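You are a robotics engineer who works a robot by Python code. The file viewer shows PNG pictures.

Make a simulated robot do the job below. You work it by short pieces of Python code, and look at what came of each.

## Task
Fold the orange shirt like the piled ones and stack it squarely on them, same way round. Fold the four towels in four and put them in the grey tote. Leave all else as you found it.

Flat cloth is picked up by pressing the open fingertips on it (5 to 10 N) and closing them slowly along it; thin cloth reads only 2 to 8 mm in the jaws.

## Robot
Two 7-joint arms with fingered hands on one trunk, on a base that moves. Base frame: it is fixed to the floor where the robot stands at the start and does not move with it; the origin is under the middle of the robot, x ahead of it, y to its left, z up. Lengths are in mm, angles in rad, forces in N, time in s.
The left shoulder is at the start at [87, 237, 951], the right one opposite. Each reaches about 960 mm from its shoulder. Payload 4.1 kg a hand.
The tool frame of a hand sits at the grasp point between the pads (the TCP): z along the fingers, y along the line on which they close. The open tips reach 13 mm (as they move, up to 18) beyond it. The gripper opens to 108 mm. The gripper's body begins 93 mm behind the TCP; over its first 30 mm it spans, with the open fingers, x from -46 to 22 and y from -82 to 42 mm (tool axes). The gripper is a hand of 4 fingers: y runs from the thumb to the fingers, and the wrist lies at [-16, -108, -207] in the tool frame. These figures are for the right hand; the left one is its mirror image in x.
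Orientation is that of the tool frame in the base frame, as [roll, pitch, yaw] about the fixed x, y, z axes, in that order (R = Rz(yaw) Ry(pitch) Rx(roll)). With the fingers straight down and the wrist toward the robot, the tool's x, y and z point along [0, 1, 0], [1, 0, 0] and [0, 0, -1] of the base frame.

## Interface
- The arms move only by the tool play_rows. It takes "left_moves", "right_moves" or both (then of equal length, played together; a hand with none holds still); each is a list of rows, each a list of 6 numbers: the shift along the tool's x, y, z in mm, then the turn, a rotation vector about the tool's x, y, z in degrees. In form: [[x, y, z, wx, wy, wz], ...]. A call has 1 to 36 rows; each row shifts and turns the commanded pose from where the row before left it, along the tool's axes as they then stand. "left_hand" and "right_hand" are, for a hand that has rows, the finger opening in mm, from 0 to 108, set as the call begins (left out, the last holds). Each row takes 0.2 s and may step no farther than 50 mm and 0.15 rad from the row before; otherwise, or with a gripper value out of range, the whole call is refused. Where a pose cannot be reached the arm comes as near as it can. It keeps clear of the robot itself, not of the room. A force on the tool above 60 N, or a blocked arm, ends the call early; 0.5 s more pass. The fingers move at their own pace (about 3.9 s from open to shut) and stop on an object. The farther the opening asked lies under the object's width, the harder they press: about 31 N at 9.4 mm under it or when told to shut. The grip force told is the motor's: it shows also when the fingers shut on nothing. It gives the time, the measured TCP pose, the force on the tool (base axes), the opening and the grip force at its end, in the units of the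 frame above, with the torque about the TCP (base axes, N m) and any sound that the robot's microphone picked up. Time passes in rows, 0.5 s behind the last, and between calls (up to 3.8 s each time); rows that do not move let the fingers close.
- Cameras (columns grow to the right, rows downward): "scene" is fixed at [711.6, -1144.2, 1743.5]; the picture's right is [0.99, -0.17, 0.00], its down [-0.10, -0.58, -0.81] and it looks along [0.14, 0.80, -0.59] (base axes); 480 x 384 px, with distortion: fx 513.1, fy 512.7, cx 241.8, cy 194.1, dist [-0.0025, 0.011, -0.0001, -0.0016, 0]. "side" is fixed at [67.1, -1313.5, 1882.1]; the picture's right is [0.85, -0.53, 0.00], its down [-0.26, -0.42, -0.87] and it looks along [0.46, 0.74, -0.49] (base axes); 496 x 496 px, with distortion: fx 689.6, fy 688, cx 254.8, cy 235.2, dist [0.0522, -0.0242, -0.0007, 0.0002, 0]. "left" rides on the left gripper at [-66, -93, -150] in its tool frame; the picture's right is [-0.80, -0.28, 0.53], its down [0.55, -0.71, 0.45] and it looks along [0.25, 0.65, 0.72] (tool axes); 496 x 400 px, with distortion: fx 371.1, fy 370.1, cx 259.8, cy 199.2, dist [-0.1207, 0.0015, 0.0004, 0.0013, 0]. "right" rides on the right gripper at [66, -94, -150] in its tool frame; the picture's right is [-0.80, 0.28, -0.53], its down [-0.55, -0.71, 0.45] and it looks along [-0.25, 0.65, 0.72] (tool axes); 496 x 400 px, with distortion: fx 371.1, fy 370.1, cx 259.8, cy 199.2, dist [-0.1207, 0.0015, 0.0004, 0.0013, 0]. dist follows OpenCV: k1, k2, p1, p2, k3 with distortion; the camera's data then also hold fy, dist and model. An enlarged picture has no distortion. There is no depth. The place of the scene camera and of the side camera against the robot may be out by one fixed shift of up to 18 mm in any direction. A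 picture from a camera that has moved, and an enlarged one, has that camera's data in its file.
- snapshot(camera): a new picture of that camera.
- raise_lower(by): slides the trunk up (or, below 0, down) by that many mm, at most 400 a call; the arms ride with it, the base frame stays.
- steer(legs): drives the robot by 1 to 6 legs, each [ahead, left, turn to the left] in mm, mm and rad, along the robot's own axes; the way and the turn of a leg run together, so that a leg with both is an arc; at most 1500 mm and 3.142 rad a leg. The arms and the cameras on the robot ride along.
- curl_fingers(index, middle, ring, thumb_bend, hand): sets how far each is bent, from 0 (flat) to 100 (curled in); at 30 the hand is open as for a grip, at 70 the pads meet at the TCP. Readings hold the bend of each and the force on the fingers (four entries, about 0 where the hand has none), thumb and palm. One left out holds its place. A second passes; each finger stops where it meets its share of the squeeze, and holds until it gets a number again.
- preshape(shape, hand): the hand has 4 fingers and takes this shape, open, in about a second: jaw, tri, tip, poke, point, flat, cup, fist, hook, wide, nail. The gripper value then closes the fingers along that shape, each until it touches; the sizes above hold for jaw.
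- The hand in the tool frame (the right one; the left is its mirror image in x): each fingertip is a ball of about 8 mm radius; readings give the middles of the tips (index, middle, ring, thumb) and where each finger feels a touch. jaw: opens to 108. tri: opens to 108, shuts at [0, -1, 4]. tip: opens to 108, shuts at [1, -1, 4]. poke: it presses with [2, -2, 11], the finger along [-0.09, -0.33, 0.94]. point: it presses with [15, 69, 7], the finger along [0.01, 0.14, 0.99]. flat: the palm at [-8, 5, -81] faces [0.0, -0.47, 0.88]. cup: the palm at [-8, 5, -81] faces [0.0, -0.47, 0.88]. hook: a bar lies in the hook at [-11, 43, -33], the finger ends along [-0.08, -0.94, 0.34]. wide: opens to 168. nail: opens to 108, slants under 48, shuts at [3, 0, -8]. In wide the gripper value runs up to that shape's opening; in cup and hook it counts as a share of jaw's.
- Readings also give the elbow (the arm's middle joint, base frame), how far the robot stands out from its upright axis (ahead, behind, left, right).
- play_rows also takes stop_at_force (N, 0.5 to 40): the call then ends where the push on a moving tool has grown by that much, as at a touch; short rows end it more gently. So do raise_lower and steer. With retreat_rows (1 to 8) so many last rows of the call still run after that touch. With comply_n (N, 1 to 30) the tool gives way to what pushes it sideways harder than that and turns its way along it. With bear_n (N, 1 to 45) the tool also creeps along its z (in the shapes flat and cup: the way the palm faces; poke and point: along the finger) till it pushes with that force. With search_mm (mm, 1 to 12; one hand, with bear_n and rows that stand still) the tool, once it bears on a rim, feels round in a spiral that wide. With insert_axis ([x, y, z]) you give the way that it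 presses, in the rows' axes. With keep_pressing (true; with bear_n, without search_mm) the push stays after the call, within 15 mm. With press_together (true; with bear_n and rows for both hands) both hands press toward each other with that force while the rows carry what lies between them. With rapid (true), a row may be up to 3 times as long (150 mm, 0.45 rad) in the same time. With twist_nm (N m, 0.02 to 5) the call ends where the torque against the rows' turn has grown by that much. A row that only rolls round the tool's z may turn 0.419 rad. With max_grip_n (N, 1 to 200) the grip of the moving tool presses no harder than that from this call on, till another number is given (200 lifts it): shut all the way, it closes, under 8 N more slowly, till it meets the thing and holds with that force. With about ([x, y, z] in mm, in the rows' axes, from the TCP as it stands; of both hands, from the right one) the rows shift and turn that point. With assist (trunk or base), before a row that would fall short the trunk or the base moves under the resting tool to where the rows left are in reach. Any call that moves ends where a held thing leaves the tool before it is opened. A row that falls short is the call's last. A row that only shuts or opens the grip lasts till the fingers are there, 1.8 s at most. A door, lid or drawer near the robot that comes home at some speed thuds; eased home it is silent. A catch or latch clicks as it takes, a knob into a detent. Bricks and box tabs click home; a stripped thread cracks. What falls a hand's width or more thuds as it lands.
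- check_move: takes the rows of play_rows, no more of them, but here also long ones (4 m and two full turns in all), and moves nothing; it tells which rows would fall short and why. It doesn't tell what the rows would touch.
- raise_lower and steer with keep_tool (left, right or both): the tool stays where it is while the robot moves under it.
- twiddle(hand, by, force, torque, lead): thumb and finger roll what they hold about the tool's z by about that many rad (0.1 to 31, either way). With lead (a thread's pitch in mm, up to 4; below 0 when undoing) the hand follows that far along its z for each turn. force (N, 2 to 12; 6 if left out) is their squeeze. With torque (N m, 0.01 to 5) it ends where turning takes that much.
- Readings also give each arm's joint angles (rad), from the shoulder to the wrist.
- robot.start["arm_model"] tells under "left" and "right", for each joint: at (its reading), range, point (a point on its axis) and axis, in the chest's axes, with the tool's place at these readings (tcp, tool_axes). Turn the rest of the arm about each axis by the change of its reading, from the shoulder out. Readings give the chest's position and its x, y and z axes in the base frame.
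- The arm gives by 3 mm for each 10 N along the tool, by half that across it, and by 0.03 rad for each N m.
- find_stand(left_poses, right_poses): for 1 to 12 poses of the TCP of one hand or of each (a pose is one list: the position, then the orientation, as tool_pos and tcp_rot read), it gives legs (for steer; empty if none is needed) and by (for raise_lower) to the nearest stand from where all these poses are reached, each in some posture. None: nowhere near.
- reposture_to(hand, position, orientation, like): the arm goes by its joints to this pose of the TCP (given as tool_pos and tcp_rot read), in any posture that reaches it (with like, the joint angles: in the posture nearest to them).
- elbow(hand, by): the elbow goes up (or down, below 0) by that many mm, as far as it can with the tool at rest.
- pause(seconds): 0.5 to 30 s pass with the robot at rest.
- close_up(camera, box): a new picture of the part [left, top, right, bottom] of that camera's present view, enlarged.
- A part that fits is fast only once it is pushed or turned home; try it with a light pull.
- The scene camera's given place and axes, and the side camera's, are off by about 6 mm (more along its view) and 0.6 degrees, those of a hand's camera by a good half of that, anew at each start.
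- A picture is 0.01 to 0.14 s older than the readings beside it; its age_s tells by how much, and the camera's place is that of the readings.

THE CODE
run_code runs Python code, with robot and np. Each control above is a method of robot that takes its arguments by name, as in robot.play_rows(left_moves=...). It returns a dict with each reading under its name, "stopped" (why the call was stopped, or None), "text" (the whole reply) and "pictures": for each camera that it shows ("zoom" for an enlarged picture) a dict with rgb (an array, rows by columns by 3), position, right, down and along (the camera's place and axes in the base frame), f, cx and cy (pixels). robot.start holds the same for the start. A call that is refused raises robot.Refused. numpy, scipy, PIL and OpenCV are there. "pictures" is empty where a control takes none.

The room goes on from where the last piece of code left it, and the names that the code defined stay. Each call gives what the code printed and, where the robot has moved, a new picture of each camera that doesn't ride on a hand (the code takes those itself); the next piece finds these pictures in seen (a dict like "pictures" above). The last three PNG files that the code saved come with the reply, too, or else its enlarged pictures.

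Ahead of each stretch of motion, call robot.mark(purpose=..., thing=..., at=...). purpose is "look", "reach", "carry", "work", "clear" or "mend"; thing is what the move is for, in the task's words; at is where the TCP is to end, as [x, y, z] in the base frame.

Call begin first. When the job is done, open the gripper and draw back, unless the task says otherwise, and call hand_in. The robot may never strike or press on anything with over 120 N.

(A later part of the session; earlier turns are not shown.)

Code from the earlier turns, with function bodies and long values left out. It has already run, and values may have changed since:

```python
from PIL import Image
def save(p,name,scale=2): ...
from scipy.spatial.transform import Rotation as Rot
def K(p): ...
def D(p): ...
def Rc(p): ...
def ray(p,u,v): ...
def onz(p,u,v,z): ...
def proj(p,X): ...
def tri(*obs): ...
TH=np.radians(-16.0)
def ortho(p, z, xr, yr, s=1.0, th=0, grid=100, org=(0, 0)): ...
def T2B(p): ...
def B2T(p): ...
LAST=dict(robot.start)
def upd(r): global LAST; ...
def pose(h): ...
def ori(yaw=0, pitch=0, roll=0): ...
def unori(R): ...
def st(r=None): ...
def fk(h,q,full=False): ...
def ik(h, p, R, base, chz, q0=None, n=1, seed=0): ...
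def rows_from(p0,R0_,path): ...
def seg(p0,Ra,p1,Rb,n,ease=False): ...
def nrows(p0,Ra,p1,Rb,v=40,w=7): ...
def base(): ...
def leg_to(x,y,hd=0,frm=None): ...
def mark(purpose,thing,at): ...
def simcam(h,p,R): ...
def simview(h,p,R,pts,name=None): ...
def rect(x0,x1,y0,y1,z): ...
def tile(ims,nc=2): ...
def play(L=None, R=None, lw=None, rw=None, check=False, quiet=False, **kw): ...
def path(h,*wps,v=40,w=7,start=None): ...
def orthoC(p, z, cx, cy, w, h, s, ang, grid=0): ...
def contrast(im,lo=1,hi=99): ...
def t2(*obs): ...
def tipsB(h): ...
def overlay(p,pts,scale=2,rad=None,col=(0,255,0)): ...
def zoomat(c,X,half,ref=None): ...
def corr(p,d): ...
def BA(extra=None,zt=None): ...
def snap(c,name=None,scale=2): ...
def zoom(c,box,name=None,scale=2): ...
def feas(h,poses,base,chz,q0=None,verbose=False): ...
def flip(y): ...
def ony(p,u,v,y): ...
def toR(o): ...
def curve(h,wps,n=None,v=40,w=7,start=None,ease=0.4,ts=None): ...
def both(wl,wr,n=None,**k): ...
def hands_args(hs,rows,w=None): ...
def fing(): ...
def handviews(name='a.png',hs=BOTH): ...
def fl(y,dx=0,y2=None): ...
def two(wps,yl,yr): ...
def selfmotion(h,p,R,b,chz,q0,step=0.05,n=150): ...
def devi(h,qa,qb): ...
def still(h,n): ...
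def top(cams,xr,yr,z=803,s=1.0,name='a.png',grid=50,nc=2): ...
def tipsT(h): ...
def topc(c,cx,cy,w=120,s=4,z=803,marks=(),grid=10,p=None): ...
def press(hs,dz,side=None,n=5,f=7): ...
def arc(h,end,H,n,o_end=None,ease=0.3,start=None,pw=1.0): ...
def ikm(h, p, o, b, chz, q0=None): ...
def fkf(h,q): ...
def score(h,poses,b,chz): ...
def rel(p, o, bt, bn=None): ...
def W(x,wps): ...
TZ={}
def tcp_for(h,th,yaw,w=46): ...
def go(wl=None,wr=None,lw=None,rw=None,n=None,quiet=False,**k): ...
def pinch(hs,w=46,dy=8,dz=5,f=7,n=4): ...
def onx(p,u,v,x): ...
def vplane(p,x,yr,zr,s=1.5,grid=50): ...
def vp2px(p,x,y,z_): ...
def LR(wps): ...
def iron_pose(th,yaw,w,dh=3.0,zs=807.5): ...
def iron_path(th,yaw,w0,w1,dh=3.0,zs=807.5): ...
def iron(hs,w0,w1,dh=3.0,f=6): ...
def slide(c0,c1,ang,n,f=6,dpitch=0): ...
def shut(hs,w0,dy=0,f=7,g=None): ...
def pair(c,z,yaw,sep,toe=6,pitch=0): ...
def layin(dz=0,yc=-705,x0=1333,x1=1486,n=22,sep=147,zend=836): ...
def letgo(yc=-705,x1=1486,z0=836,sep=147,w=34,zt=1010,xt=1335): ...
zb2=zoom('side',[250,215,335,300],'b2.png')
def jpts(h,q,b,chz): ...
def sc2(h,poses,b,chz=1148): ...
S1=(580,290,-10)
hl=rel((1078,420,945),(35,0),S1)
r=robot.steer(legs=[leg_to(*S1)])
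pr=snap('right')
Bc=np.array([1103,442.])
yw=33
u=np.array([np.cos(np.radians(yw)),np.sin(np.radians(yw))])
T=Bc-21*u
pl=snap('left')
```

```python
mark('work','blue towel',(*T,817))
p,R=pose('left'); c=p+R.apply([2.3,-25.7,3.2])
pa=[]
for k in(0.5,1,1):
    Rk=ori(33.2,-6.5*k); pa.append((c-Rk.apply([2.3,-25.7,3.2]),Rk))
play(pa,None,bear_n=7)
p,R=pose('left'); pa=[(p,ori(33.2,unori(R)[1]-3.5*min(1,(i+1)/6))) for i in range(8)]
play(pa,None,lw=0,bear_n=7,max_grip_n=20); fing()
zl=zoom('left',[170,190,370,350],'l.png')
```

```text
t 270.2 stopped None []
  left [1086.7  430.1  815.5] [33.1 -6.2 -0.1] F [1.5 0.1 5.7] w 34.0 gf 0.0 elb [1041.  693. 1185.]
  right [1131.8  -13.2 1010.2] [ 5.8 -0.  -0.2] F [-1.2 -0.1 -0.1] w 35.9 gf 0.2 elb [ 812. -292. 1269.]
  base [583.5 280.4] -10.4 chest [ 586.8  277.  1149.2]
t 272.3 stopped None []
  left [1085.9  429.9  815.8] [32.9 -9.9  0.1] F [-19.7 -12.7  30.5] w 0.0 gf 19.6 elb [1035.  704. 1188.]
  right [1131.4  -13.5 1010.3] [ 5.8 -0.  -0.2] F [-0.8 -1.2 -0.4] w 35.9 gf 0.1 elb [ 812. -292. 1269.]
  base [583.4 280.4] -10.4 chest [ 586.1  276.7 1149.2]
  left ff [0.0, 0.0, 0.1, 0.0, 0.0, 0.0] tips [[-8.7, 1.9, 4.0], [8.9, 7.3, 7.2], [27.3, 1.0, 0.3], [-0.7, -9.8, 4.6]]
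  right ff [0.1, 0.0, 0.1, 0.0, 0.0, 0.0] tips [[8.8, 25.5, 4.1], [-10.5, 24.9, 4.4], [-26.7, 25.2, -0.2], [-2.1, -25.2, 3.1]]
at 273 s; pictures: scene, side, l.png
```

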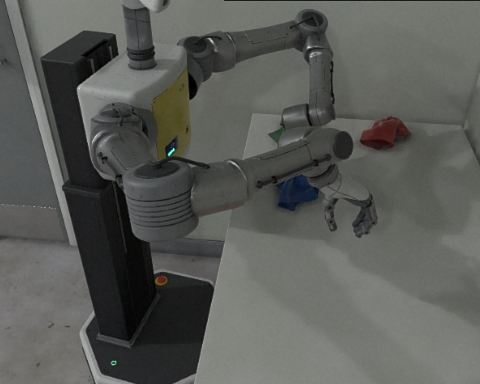

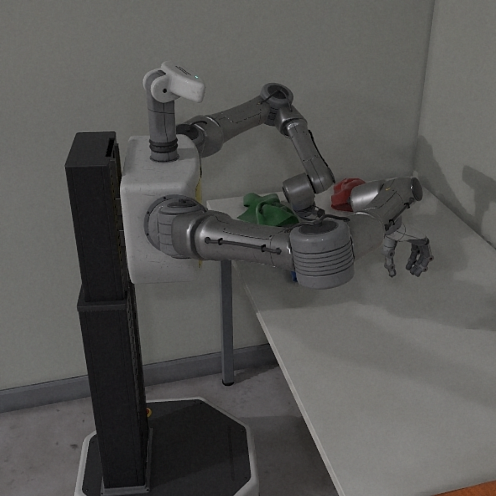

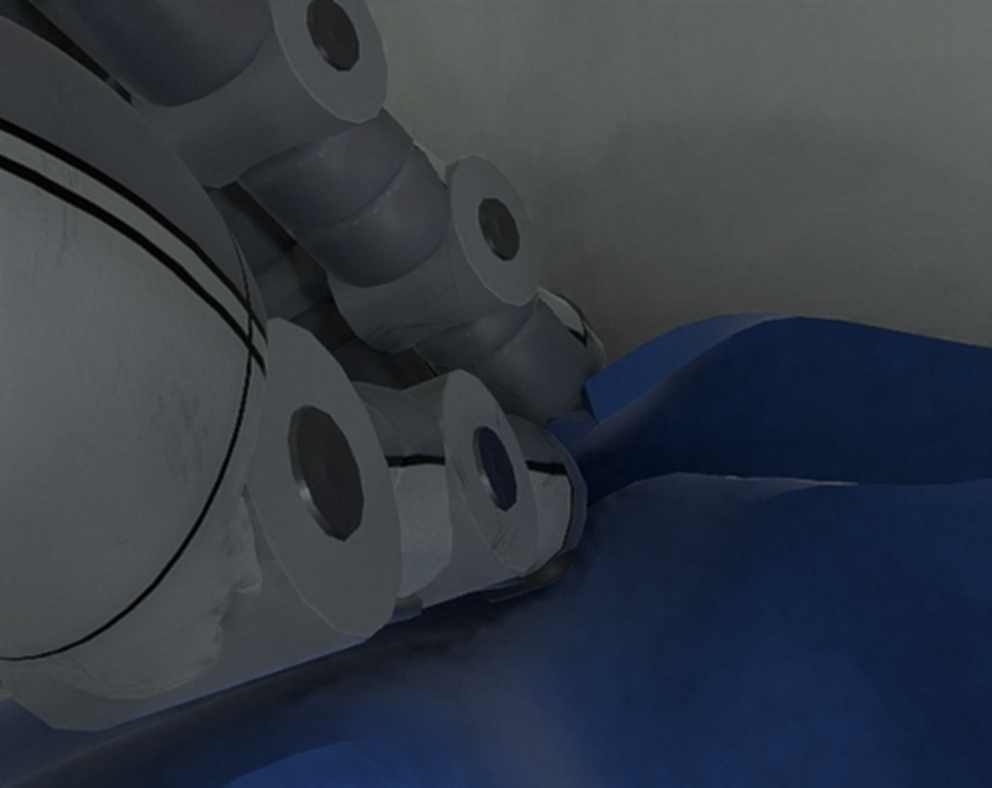

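```python
mark('carry','blue towel',(1095,432,890))
go([((1086,430,826),(33,-8)),((1100,432,890),(28,0))],None,n=6); fing()
zl=zoom('left',[150,170,400,370],'l.png')
```

```text
t 274.3 stopped None []
  left [1100.7  432.1  888.2] [28.2  0.1  0. ] F [ 1.5 -0.7  1.6] w 0.0 gf 20.0 elb [1033.  698. 1231.]
  right [1131.9  -13.3 1010.2] [ 5.8 -0.  -0.2] F [-1.6 -0.7 -0.2] w 35.9 gf 0.0 elb [ 812. -292. 1269.]
  base [583.4 280.4] -10.4 chest [ 586.9  276.9 1149.2]
  left ff [0.1, 0.0, 0.0, 0.0, 0.1, 0.1] tips [[-8.7, 1.9, 4.0], [9.6, 5.8, 6.2], [27.3, 1.0, 0.3], [0.1, -8.3, 4.3]]
  right ff [0.0, 0.1, 0.1, 0.1, 0.0, 0.0] tips [[8.8, 25.5, 4.1], [-10.5, 24.9, 4.4], [-26.7, 25.2, -0.2], [-2.1, -25.2, 3.1]]
at 274 s; pictures: scene, side, l.png
```

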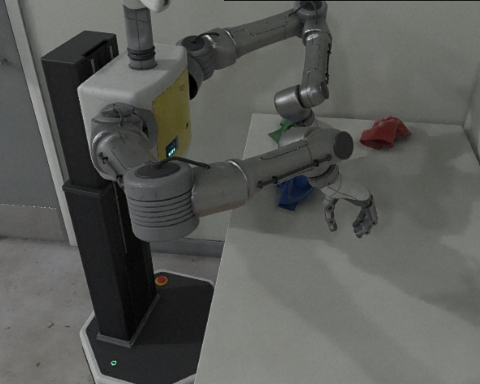

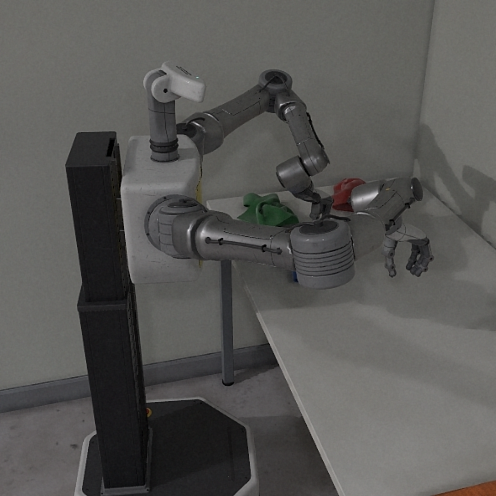

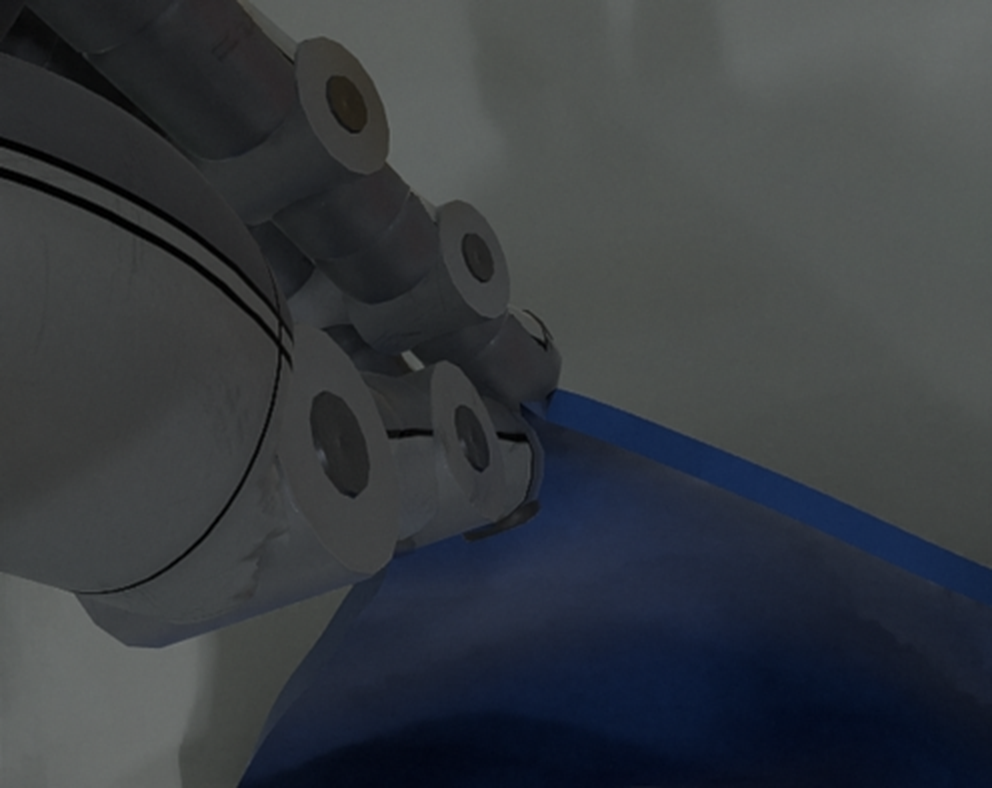

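```python
mark('carry','blue towel',(1150,300,1230))
go([((1112,415,1000),(18,0)),((1135,360,1140),(2,0)),((1150,300,1230),(-10,0))],[((1085,70,1010),(-10,0,50))],rw=80,n=16)
pl=snap('left'); pr=snap('right'); ps=snap('scene'); pd=snap('side')
tile([Image.fromarray(pl['rgb']),Image.fromarray(pr['rgb'])]).resize((1488,600)).save('a.png')
print(proj(ps,T2B([[1150,300,1230],[1150,300,800]])),proj(pd,T2B([[1150,300,1230],[1150,300,800]])))
```

```text
t 278.9 stopped None []
  left [1149.9  299.5 1229.9] [-10.    0.2   0.1] F [ 0.3 -0.1 -0.2] w 0.0 gf 20.1 elb [ 996.  658. 1375.]
  right [1085.2   69.3 1008.3] [-10.1  -0.1  50. ] F [-4.   0.8  0.6] w 79.2 gf 0.1 elb [ 747. -332. 1208.]
  base [583.4 280.4] -10.4 chest [ 586.7  276.5 1149.3]
[[355.68568986  72.49146505]
 [335.96202559 212.01391418]] [[361.47541866 133.94039501]
 [350.16543158 274.40042716]]
at 281 s; pictures: scene, side, a.png
```

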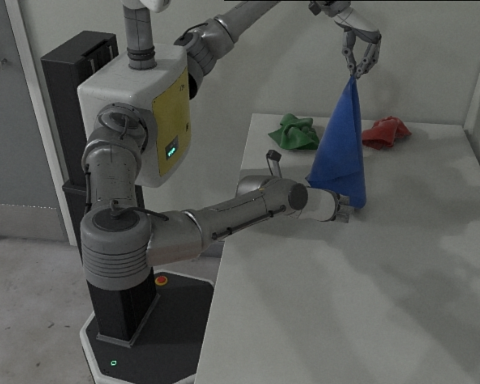

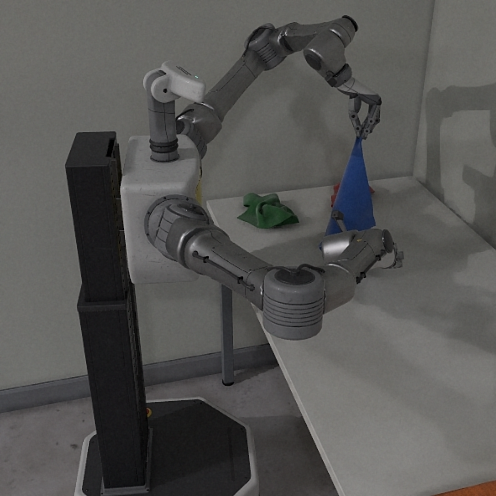

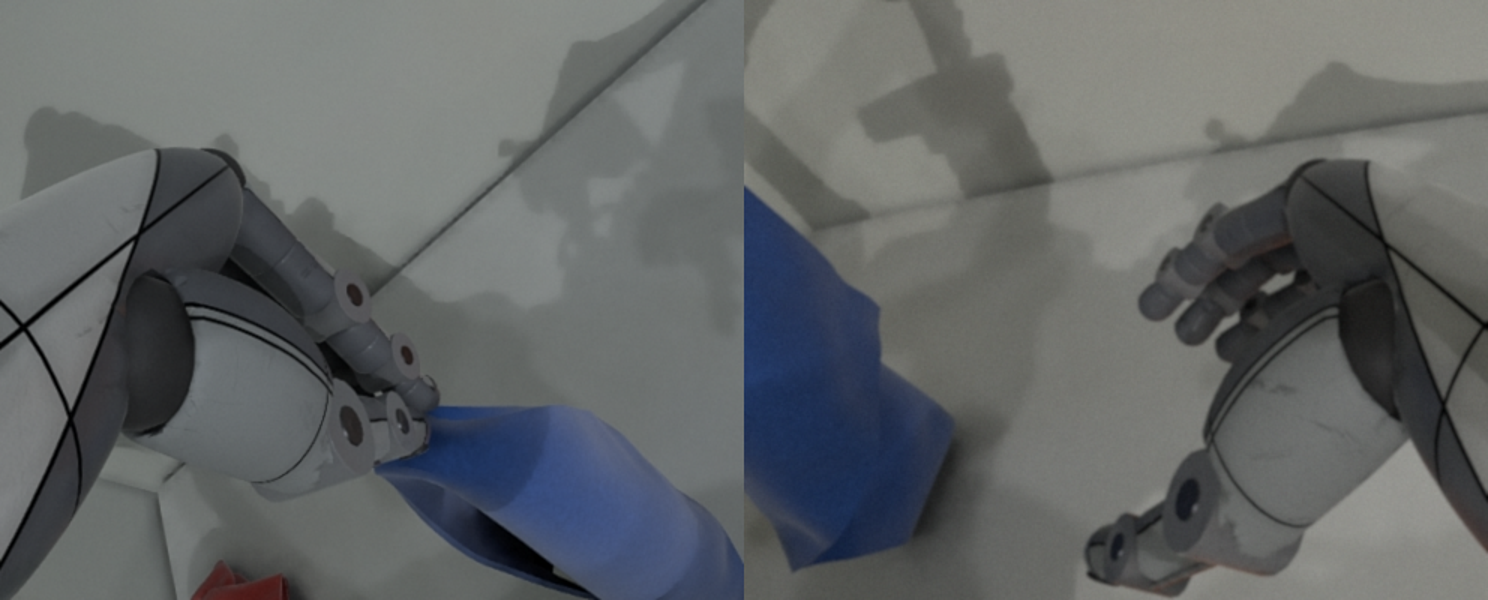

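```python
zs=zoom('scene',[250,60,450,220],'s.png'); zd=zoom('side',[285,120,415,250],'d.png'); zr=zoom('right',[0,110,260,400],'r.png')
```

```text
at 285 s; pictures: s.png, d.png, r.png
```

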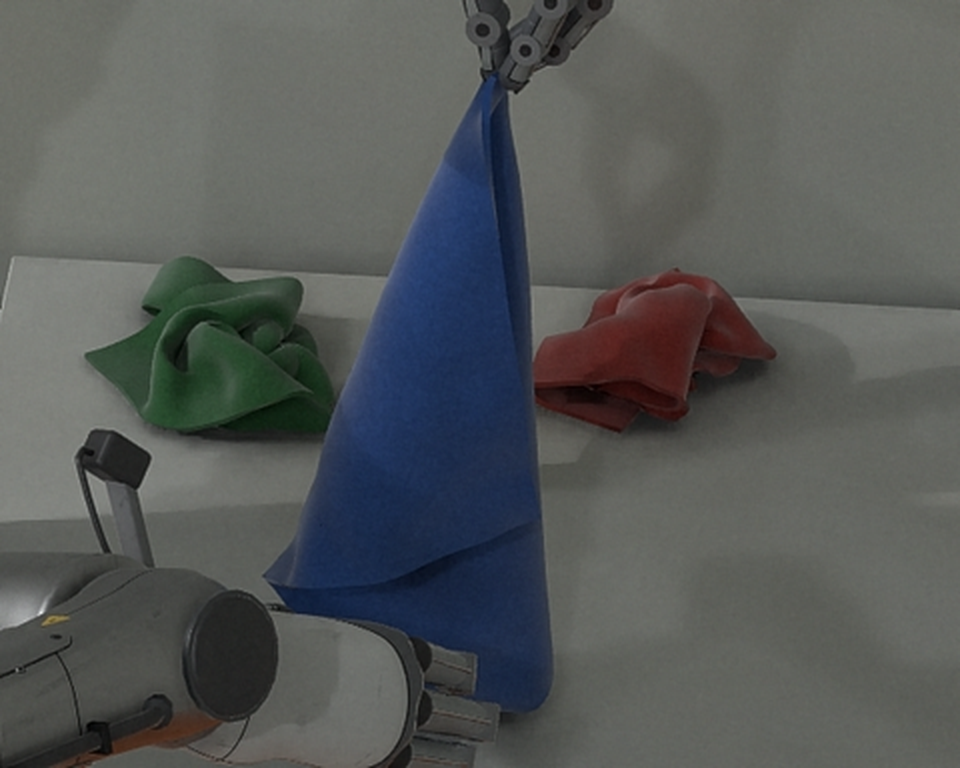

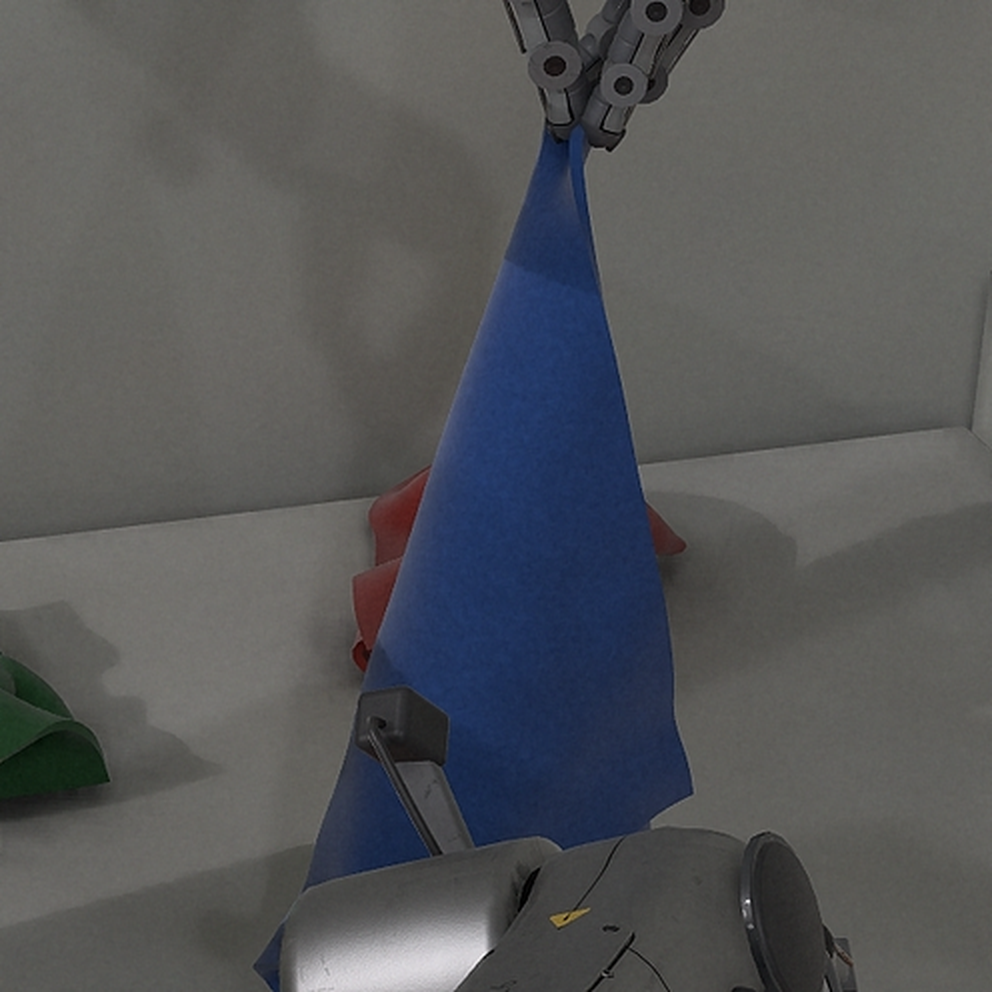

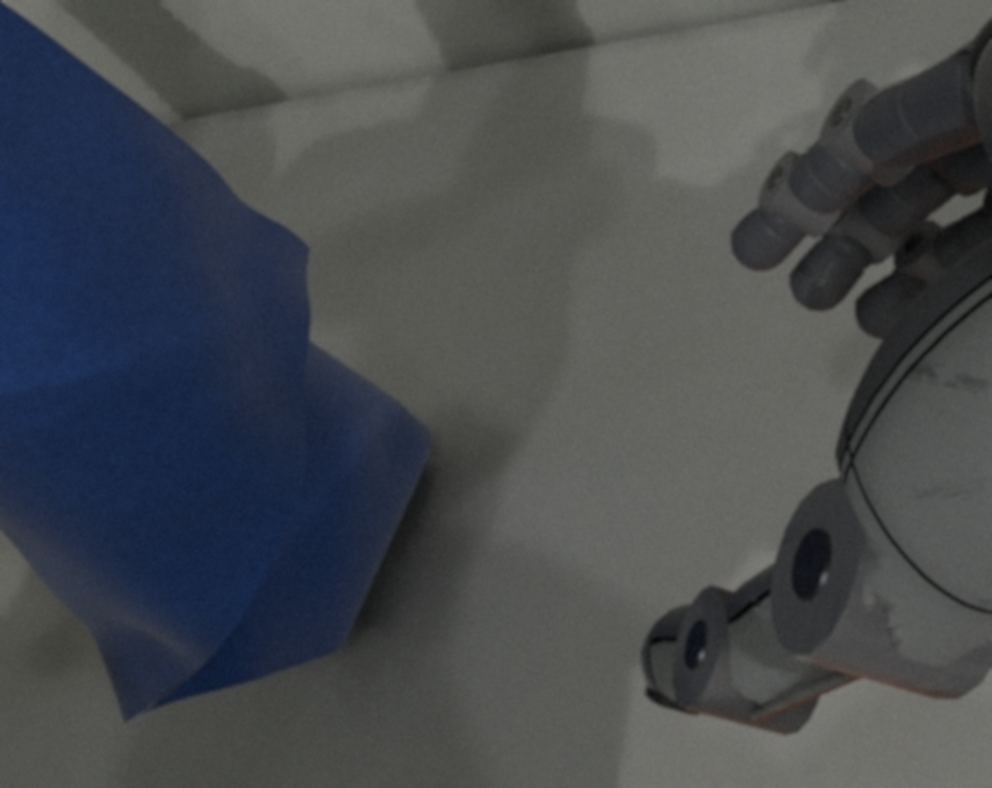

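```python
print('A',t2((zd,692,793),(zr,308,246)),t2((zs,535,522),(zd,692,793),(zr,308,246)))
print('kink',t2((zd,675,725),(zr,245,205)))
print('fold',t2((zs,265,576),(zd,255,968),(zr,125,720)))
print('bot',t2((zs,540,708),(zr,430,440)))
def epi(p1,uv,p2,pts):
    out=[]
    for q in pts: X,e=t2((p1,*uv),(p2,*q)); out.append((e[0],X))
    return min(out,key=lambda a:a[0])
def poly(P,n=30): P=np.array(P,float); return [P[i]+(P[i+1]-P[i])*t for i in range(len(P)-1) for t in np.linspace(0,1,n)]
low=poly([(535,522),(480,543),(440,560),(400,578),(350,587),(290,586),(265,576)])
for uv in[(309,290),(308,345),(305,430),(300,510),(260,590),(200,668)]: print(uv,epi(zr,uv,zs,low))
zs2=zoom('scene',[335,130,385,190],'s.png')
```

```text
A (array([1192.5,  255.9,  981.7]), [1.0, 1.0]) (array([1194.7,  259.3,  980.3]), [1.4, 0.5, 1.7])
kink (array([1184.9,  258.6, 1009.3]), [0.5, 0.5])
fold (array([1054. ,  314.1,  898.4]), [1.3, 1.7, 1.4])
bot (array([1224.8,  313.3,  810.8]), [2.0, 2.0])
(309, 290) (0.0, array([1170.9,  245.2,  978.6]))
(308, 345) (0.0, array([1152.9,  242.1,  969.8]))
(305, 430) (0.0, array([1128.3,  240.2,  955.2]))
(300, 510) (0.1, array([1099.1,  226.7,  954.4]))
(260, 590) (0.1, array([1077.9,  235.1,  946.5]))
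(200, 668) (0.0, array([1060.6,  257.9,  931.9]))
at 285 s; pictures: s.png
```

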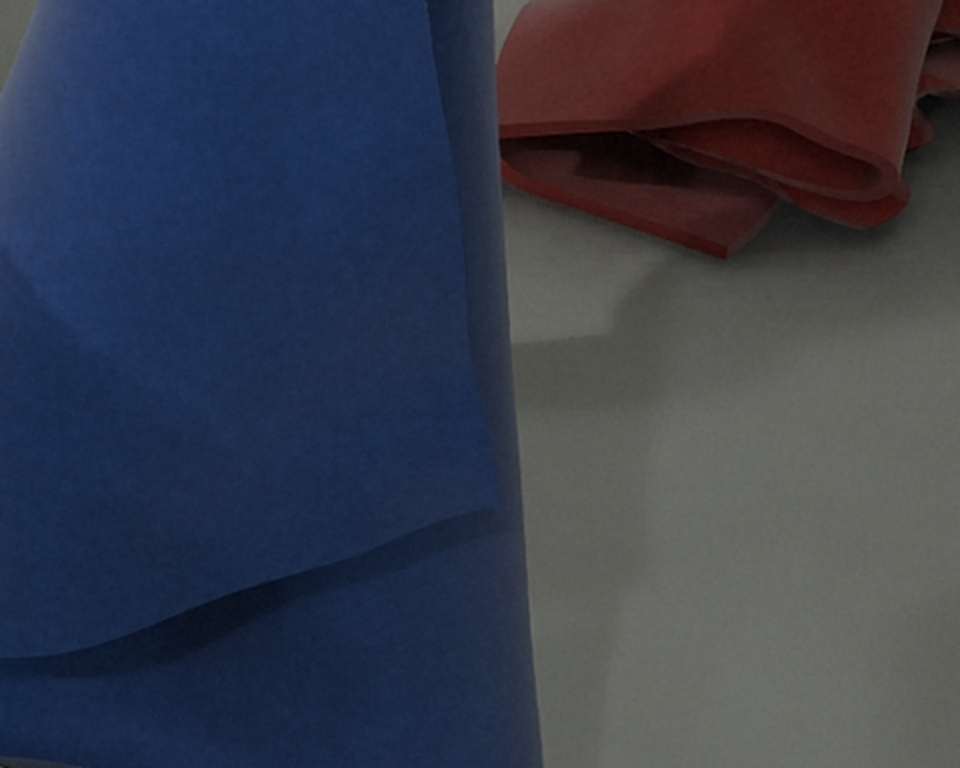

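```python
b=base()
for H in[(1100,330,1265),(1060,340,1265),(1130,380,1265),(1080,400,1265)]:
  for yl in(-60,-75,-90):
    off=Rot.from_euler('z',yl+10,degrees=True).apply([44,-42,-249]); A=np.array(H)+off
    print(H,yl,sc2('left',[(H,(yl,0))],b),A.round(),[sc2('right',[(A+[0,0,15],(yr,0,45))],b)[0][::2] for yr in(10,25,40)])
print(LAST['left_joint angles'],LAST['right_joint angles'])
```

```text
(1100, 330, 1265) -60 [(0.09, [1045, 670, 1242], 1.03)] [1096.  269. 1016.] [(0.54, 0.85), (0.64, 0.74), (0.24, 0.6)]
(1100, 330, 1265) -75 [(-0.27, [1082, 596, 1181], 0.75)] [1081.  272. 1016.] [(0.49, 0.85), (0.66, 0.76), (0.28, 0.6)]
(1100, 330, 1265) -90 [(-0.72, [1086, 583, 1173], 0.71)] [1066.  279. 1016.] [(0.44, 0.85), (0.61, 0.79), (0.32, 0.65)]
(1060, 340, 1265) -60 [(0.18, [1032, 689, 1251], 1.1)] [1056.  279. 1016.] [(0.41, 0.85), (0.58, 0.78), (0.35, 0.67)]
(1060, 340, 1265) -75 [(-0.03, [1078, 608, 1183], 0.79)] [1041.  282. 1016.] [(0.36, 0.85), (0.53, 0.8), (0.39, 0.67)]
(1060, 340, 1265) -90 [(-0.47, [1084, 591, 1174], 0.73)] [1026.  289. 1016.] [(0.31, 0.85), (0.48, 0.81), (0.45, 0.68)]
(1130, 380, 1265) -60 [(-0.1, [1058, 659, 1194], 0.94)] [1126.  319. 1016.] [(0.67, 0.69), (0.65, 0.61), (0.23, 0.44)]
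(1130, 380, 1265) -75 [(-0.56, [1070, 634, 1177], 0.85)] [1111.  322. 1016.] [(0.62, 0.72), (0.71, 0.64), (0.27, 0.51)]
(1130, 380, 1265) -90 [(-1.01, [1075, 621, 1167], 0.8)] [1096.  329. 1016.] [(0.58, 0.72), (0.75, 0.64), (0.31, 0.54)]
(1080, 400, 1265) -60 [(0.04, [1018, 719, 1222], 1.15)] [1076.  339. 1016.] [(0.52, 0.71), (0.69, 0.65), (0.38, 0.55)]
(1080, 400, 1265) -75 [(-0.31, [1059, 658, 1177], 0.91)] [1061.  342. 1016.] [(0.47, 0.72), (0.63, 0.67), (0.43, 0.57)]
(1080, 400, 1265) -90 [(-0.73, [1068, 639, 1168], 0.85)] [1046.  349. 1016.] [(0.43, 0.72), (0.59, 0.68), (0.48, 0.58)]
[1.995, 1.148, -1.26, 1.791, -1.566, 1.541, -2.035] [1.22, 1.428, -1.23, 2.173, -1.967, 0.429, -1.524]
at 285 s; pictures: none, as the robot has not moved
```

```python
for H in[(1090,330,1260),(1060,300,1260),(1100,260,1260)]:
  for yl in(-60,-72):
    print(H,yl,[(pt,rl,sc2('left',[(H,(yl,pt,rl))],b)[0][::2]) for pt,rl in[(0,0),(20,0),(0,20),(0,-20),(15,15)]])
e,m,q=ikm('left',(1090,330,1260),(-65,0),b,1148); print(q.round(2))
```

```text
(1090, 330, 1260) -60 [(0, 0, (0.12, 1.04)), (20, 0, (0.14, 0.99)), (0, 20, (0.09, 1.14)), (0, -20, (0.18, 0.97)), (15, 15, (0.16, 1.22))]
(1090, 330, 1260) -72 [(0, 0, (-0.11, 0.76)), (20, 0, (-0.14, 0.77)), (0, 20, (-0.24, 1.02)), (0, -20, (0.02, 0.85)), (15, 15, (-0.15, 1.04))]
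(1060, 300, 1260) -60 [(0, 0, (0.23, 1.03)), (20, 0, (0.27, 1.04)), (0, 20, (0.21, 1.1)), (0, -20, (0.29, 0.96)), (15, 15, (0.3, 1.12))]
(1060, 300, 1260) -72 [(0, 0, (0.04, 0.9)), (20, 0, (0.05, 0.81)), (0, 20, (0.0, 0.99)), (0, -20, (0.12, 0.84)), (15, 15, (0.05, 1.0))]
(1100, 260, 1260) -60 [(0, 0, (0.17, 0.92)), (20, 0, (0.22, 1.03)), (0, 20, (0.15, 1.0)), (0, -20, (0.23, 0.84)), (15, 15, (0.25, 1.03))]
(1100, 260, 1260) -72 [(0, 0, (-0.06, 0.73)), (20, 0, (-0.05, 0.81)), (0, 20, (-0.12, 0.98)), (0, -20, (0.04, 0.73)), (15, 15, (0.0, 1.04))]
[ 1.43  0.99 -0.39  1.73 -1.41  1.76 -2.97]
at 285 s; pictures: none, as the robot has not moved
```

```python
H=np.array([1060,300,1264.]); Ap=H+Rot.from_euler('z',-52,degrees=True).apply([44,-42,-249]); Rr=ori(32,0,45)
pre=Ap+[0,0,10]-Rr.apply([0,0,95])
print(Ap,pre,sc2('left',[(H,(-62,8,-8))],b),sc2('right',[(pre,Rr),(Ap,Rr)],b))
mark('reach','blue towel',pre)
go([((1125,300,1258),(-22,2,-2)),(H,(-62,8,-8))],[((1100,95,1035),(5,0,48)),(pre,Rr)],n=13,ease=.7)
pl=snap('left'); pr=snap('right','r.png'); zs=zoom('scene',[220,50,420,210],'s.png'); zd=zoom('side',[255,120,395,260],'d.png')
```

```text
[1053.99265326  239.46974488 1015.        ] [1089.59005626  182.50199172 1092.17514421] [(0.23, [1058, 658, 1200], 0.95)] [(0.36, [893, -223, 1057], 0.78), (0.46, [887, -211, 1018], 0.73)]
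t 288.6 stopped None []
  left [1059.5  301.5 1264.4] [-62.   8.  -8.] F [-1.1  0.6 -3.2] w 0.0 gf 20.6 elb [ 976.  737. 1307.]
  right [1089.6  183.1 1092.9] [32. -0. 45.] F [-2.1  1.3 -1.3] w 79.2 gf 0.2 elb [ 873. -266. 1181.]
  base [583.4 280.4] -10.4 chest [ 587.1  277.3 1148.4]
at 290 s; pictures: scene, side, r.png, s.png, d.png
```

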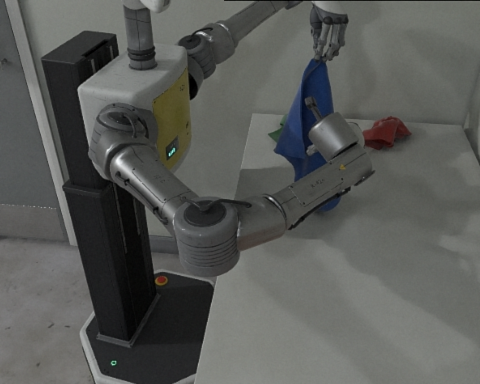

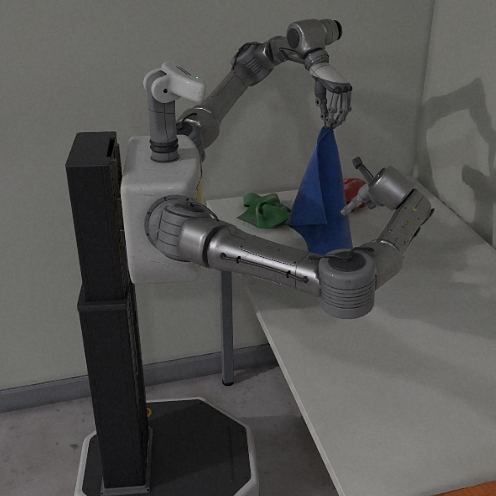

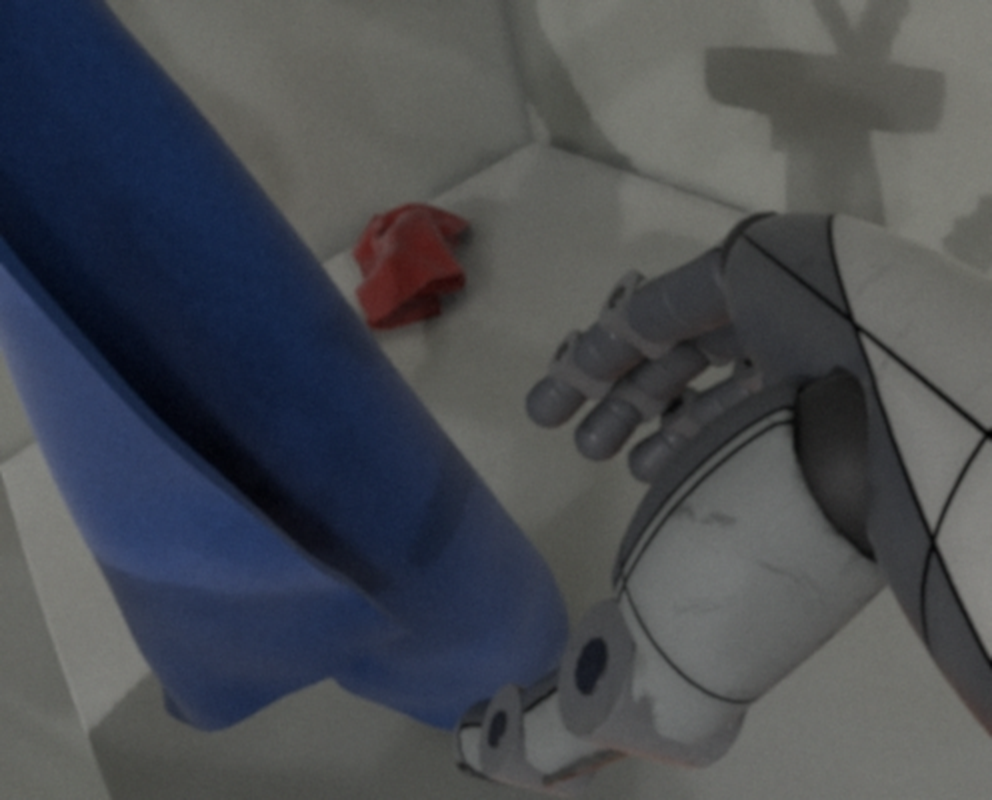

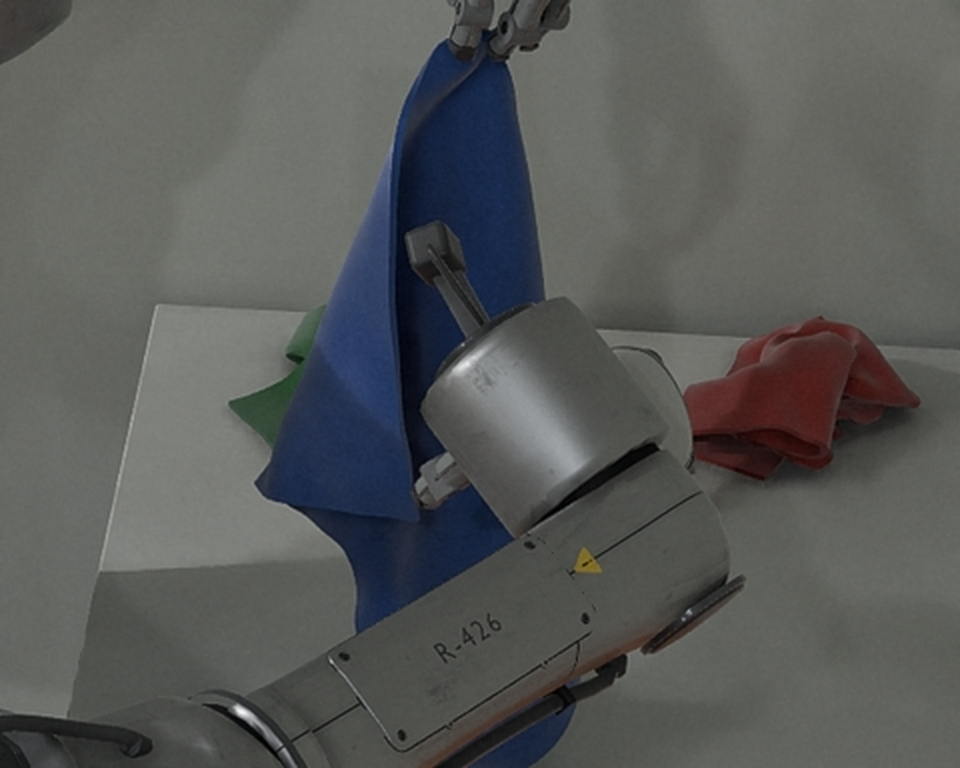

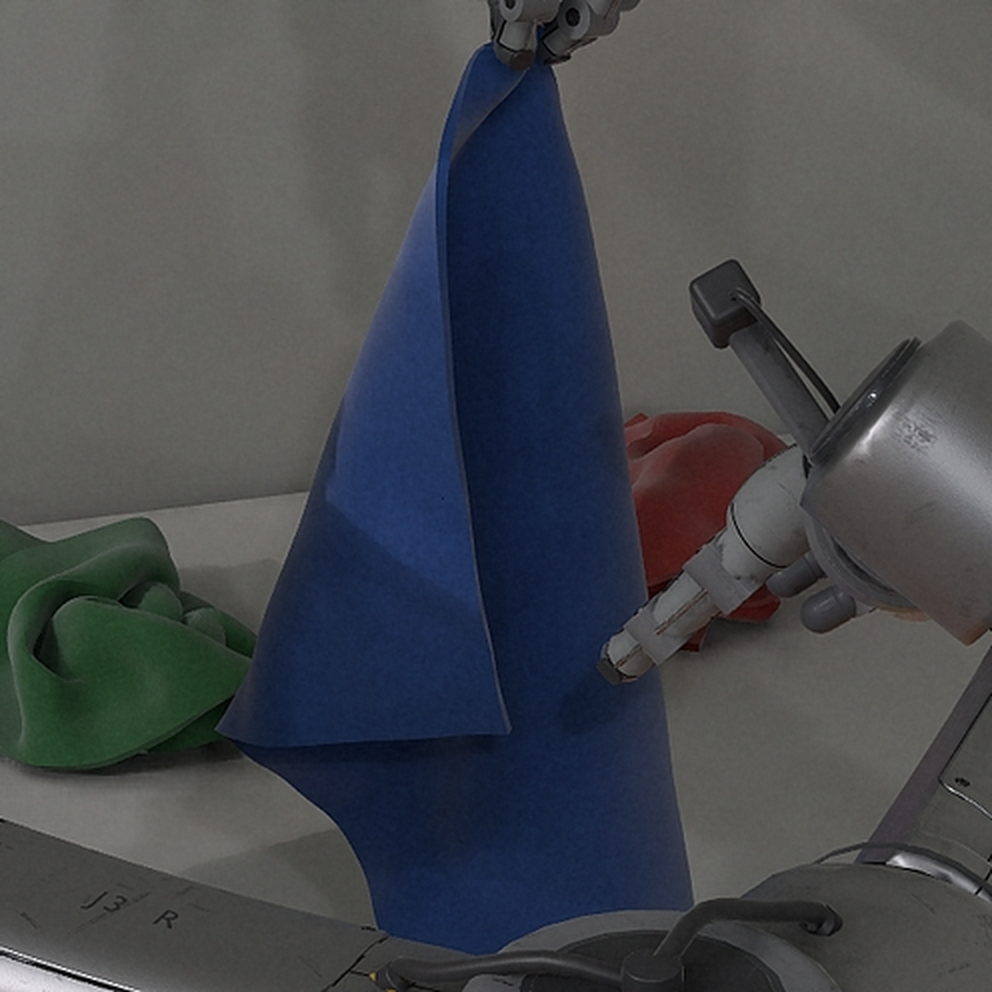

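```python
print('A',t2((zs,420,521),(zd,510,733)))
print('fold',t2((zs,257,484),(zd,218,730)))
edge=poly([(420,521),(412,480),(405,430),(400,370),(396,280),(396,200)])
for uv in[(500,690),(488,620),(470,500),(455,400)]: print(uv,epi(zd,uv,zs,edge))
low=poly([(420,521),(380,516),(330,510),(290,505),(262,492)])
for uv in[(470,735),(420,738),(360,741)]: print(uv,epi(zd,uv,zs,low))
zd2=zoom('side',[255,120,395,260],'d.png'); zr=zoom('right',[90,220,310,400],'r.png')
print(np.abs(zd2['rgb'].astype(int)-zd['rgb']).mean())
```

```text
A (array([1052.2,  260. , 1003. ]), [0.2, 0.2])
fold (array([959.7, 327.7, 980.8]), [1.5, 1.5])
(500, 690) (0.1, array([1047.7,  260.9, 1021.3]))
(488, 620) (0.2, array([1041.5,  261.1, 1051.1]))
(470, 500) (0.3, array([1033.9,  266.5, 1099.4]))
(455, 400) (0.4, array([1029.6,  275. , 1135.6]))
(470, 735) (0.0, array([1037.1,  262.2, 1003. ]))
(420, 738) (0.0, array([1016.1,  259.4, 1006.3]))
(360, 741) (0.0, array([ 990.6,  255.1, 1010.9]))
1.6118680627818245
at 290 s; pictures: d.png, r.png
```

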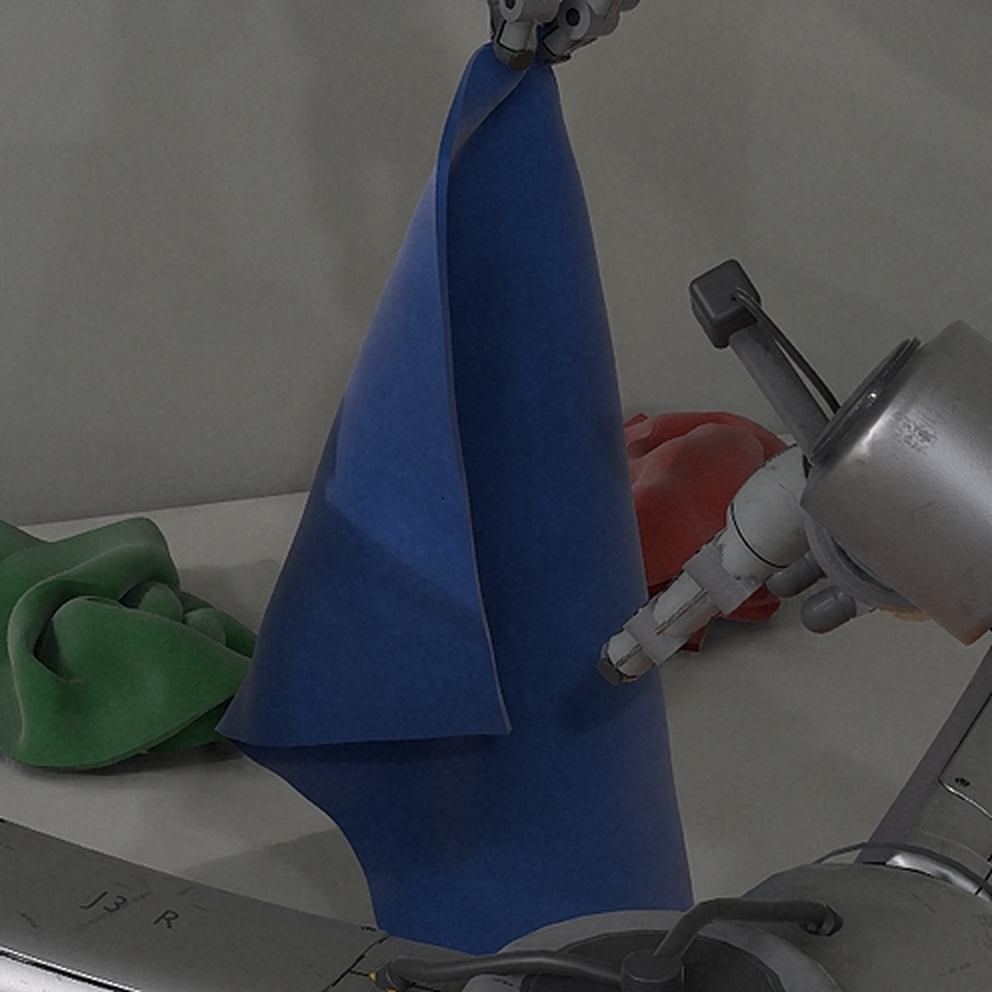

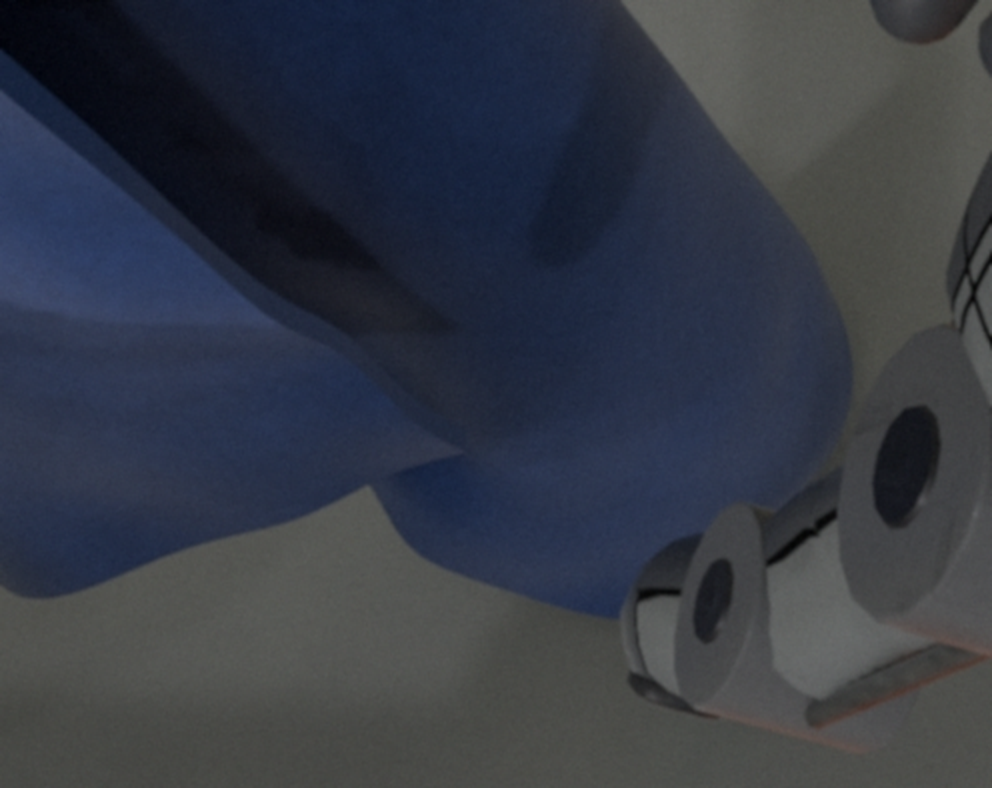

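```python
print('A',t2((zd,510,733),(zr,466,453)),t2((zs,420,521),(zd,510,733),(zr,466,453)))
lowr=poly([(466,453),(420,467),(372,487),(290,520),(200,547),(120,578),(50,597),(0,585)])
for uv in[(470,735),(420,738),(360,741),(300,744)]: print('side',uv,epi(zd,uv,zr,lowr))
for uv in[(380,516),(330,510),(290,505)]: print('scene',uv,epi(zs,uv,zr,lowr))
edr=poly([(466,453),(410,420),(345,360),(280,322),(180,240),(0,90)])
for uv in[(500,690),(488,620),(470,500)]: print('edge',uv,epi(zd,uv,zr,edr))
pl=snap('left','l.png')
```

```text
A (array([1045. ,  241.2, 1013.4]), [0.5, 0.5]) (array([1047.6,  243.2, 1012.4]), [4.1, 2.0, 2.5])
side (470, 735) (0.0, array([1031.9,  249.4, 1010.4]))
side (420, 738) (0.0, array([1015.8,  258.8, 1006.6]))
side (360, 741) (0.1, array([ 997.3,  272.7, 1000.8]))
side (300, 744) (0.1, array([978.2, 286.1, 995.2]))
scene (380, 516) (0.0, array([1029.9,  249.5, 1011.6]))
scene (330, 510) (0.1, array([1002.9,  270. , 1000.5]))
scene (290, 505) (0.0, array([980.3, 287.2, 991.5]))
edge (500, 690) (0.1, array([1040.9,  244. , 1030.8]))
edge (488, 620) (0.0, array([1035.9,  247.3, 1059. ]))
edge (470, 500) (0.0, array([1028.2,  252.2, 1106.6]))
at 290 s; pictures: l.png
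```

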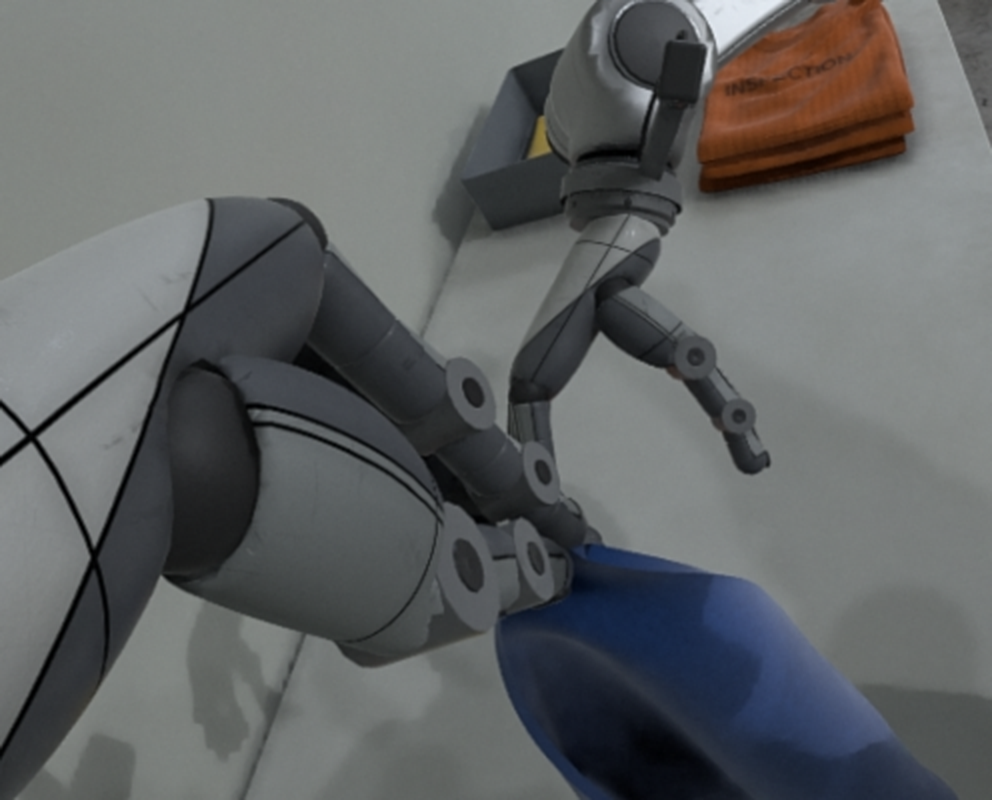

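```python
G=np.array([1030,251.5,1026.5]); Rr=ori(35,0,45); Tg=G-Rr.apply([0,-2,4])
mark('reach','blue towel',Tg)
go(None,[(Tg-Rr.apply([0,-6,45]),Rr),(Tg,Rr)],rw=44,n=8,ease=.6)
zr=zoom('right',[130,190,370,380],'r.png'); zd=zoom('side',[295,185,355,245],'d.png')
```

```text
t 293.3 stopped None []
  left [1059.6  302.  1264.3] [-61.9   7.9  -8.1] F [-1.4  0.2 -3.9] w 0.0 gf 20.1 elb [ 976.  737. 1308.]
  right [1033.3  250.1 1029.1] [34.9  0.1 44.8] F [-1.9  1.4  0.1] w 44.8 gf 0.1 elb [ 896. -245. 1166.]
  base [583.4 280.4] -10.4 chest [ 587.1  277.7 1149.2]
at 293 s; pictures: scene, side, r.png, d.png
```

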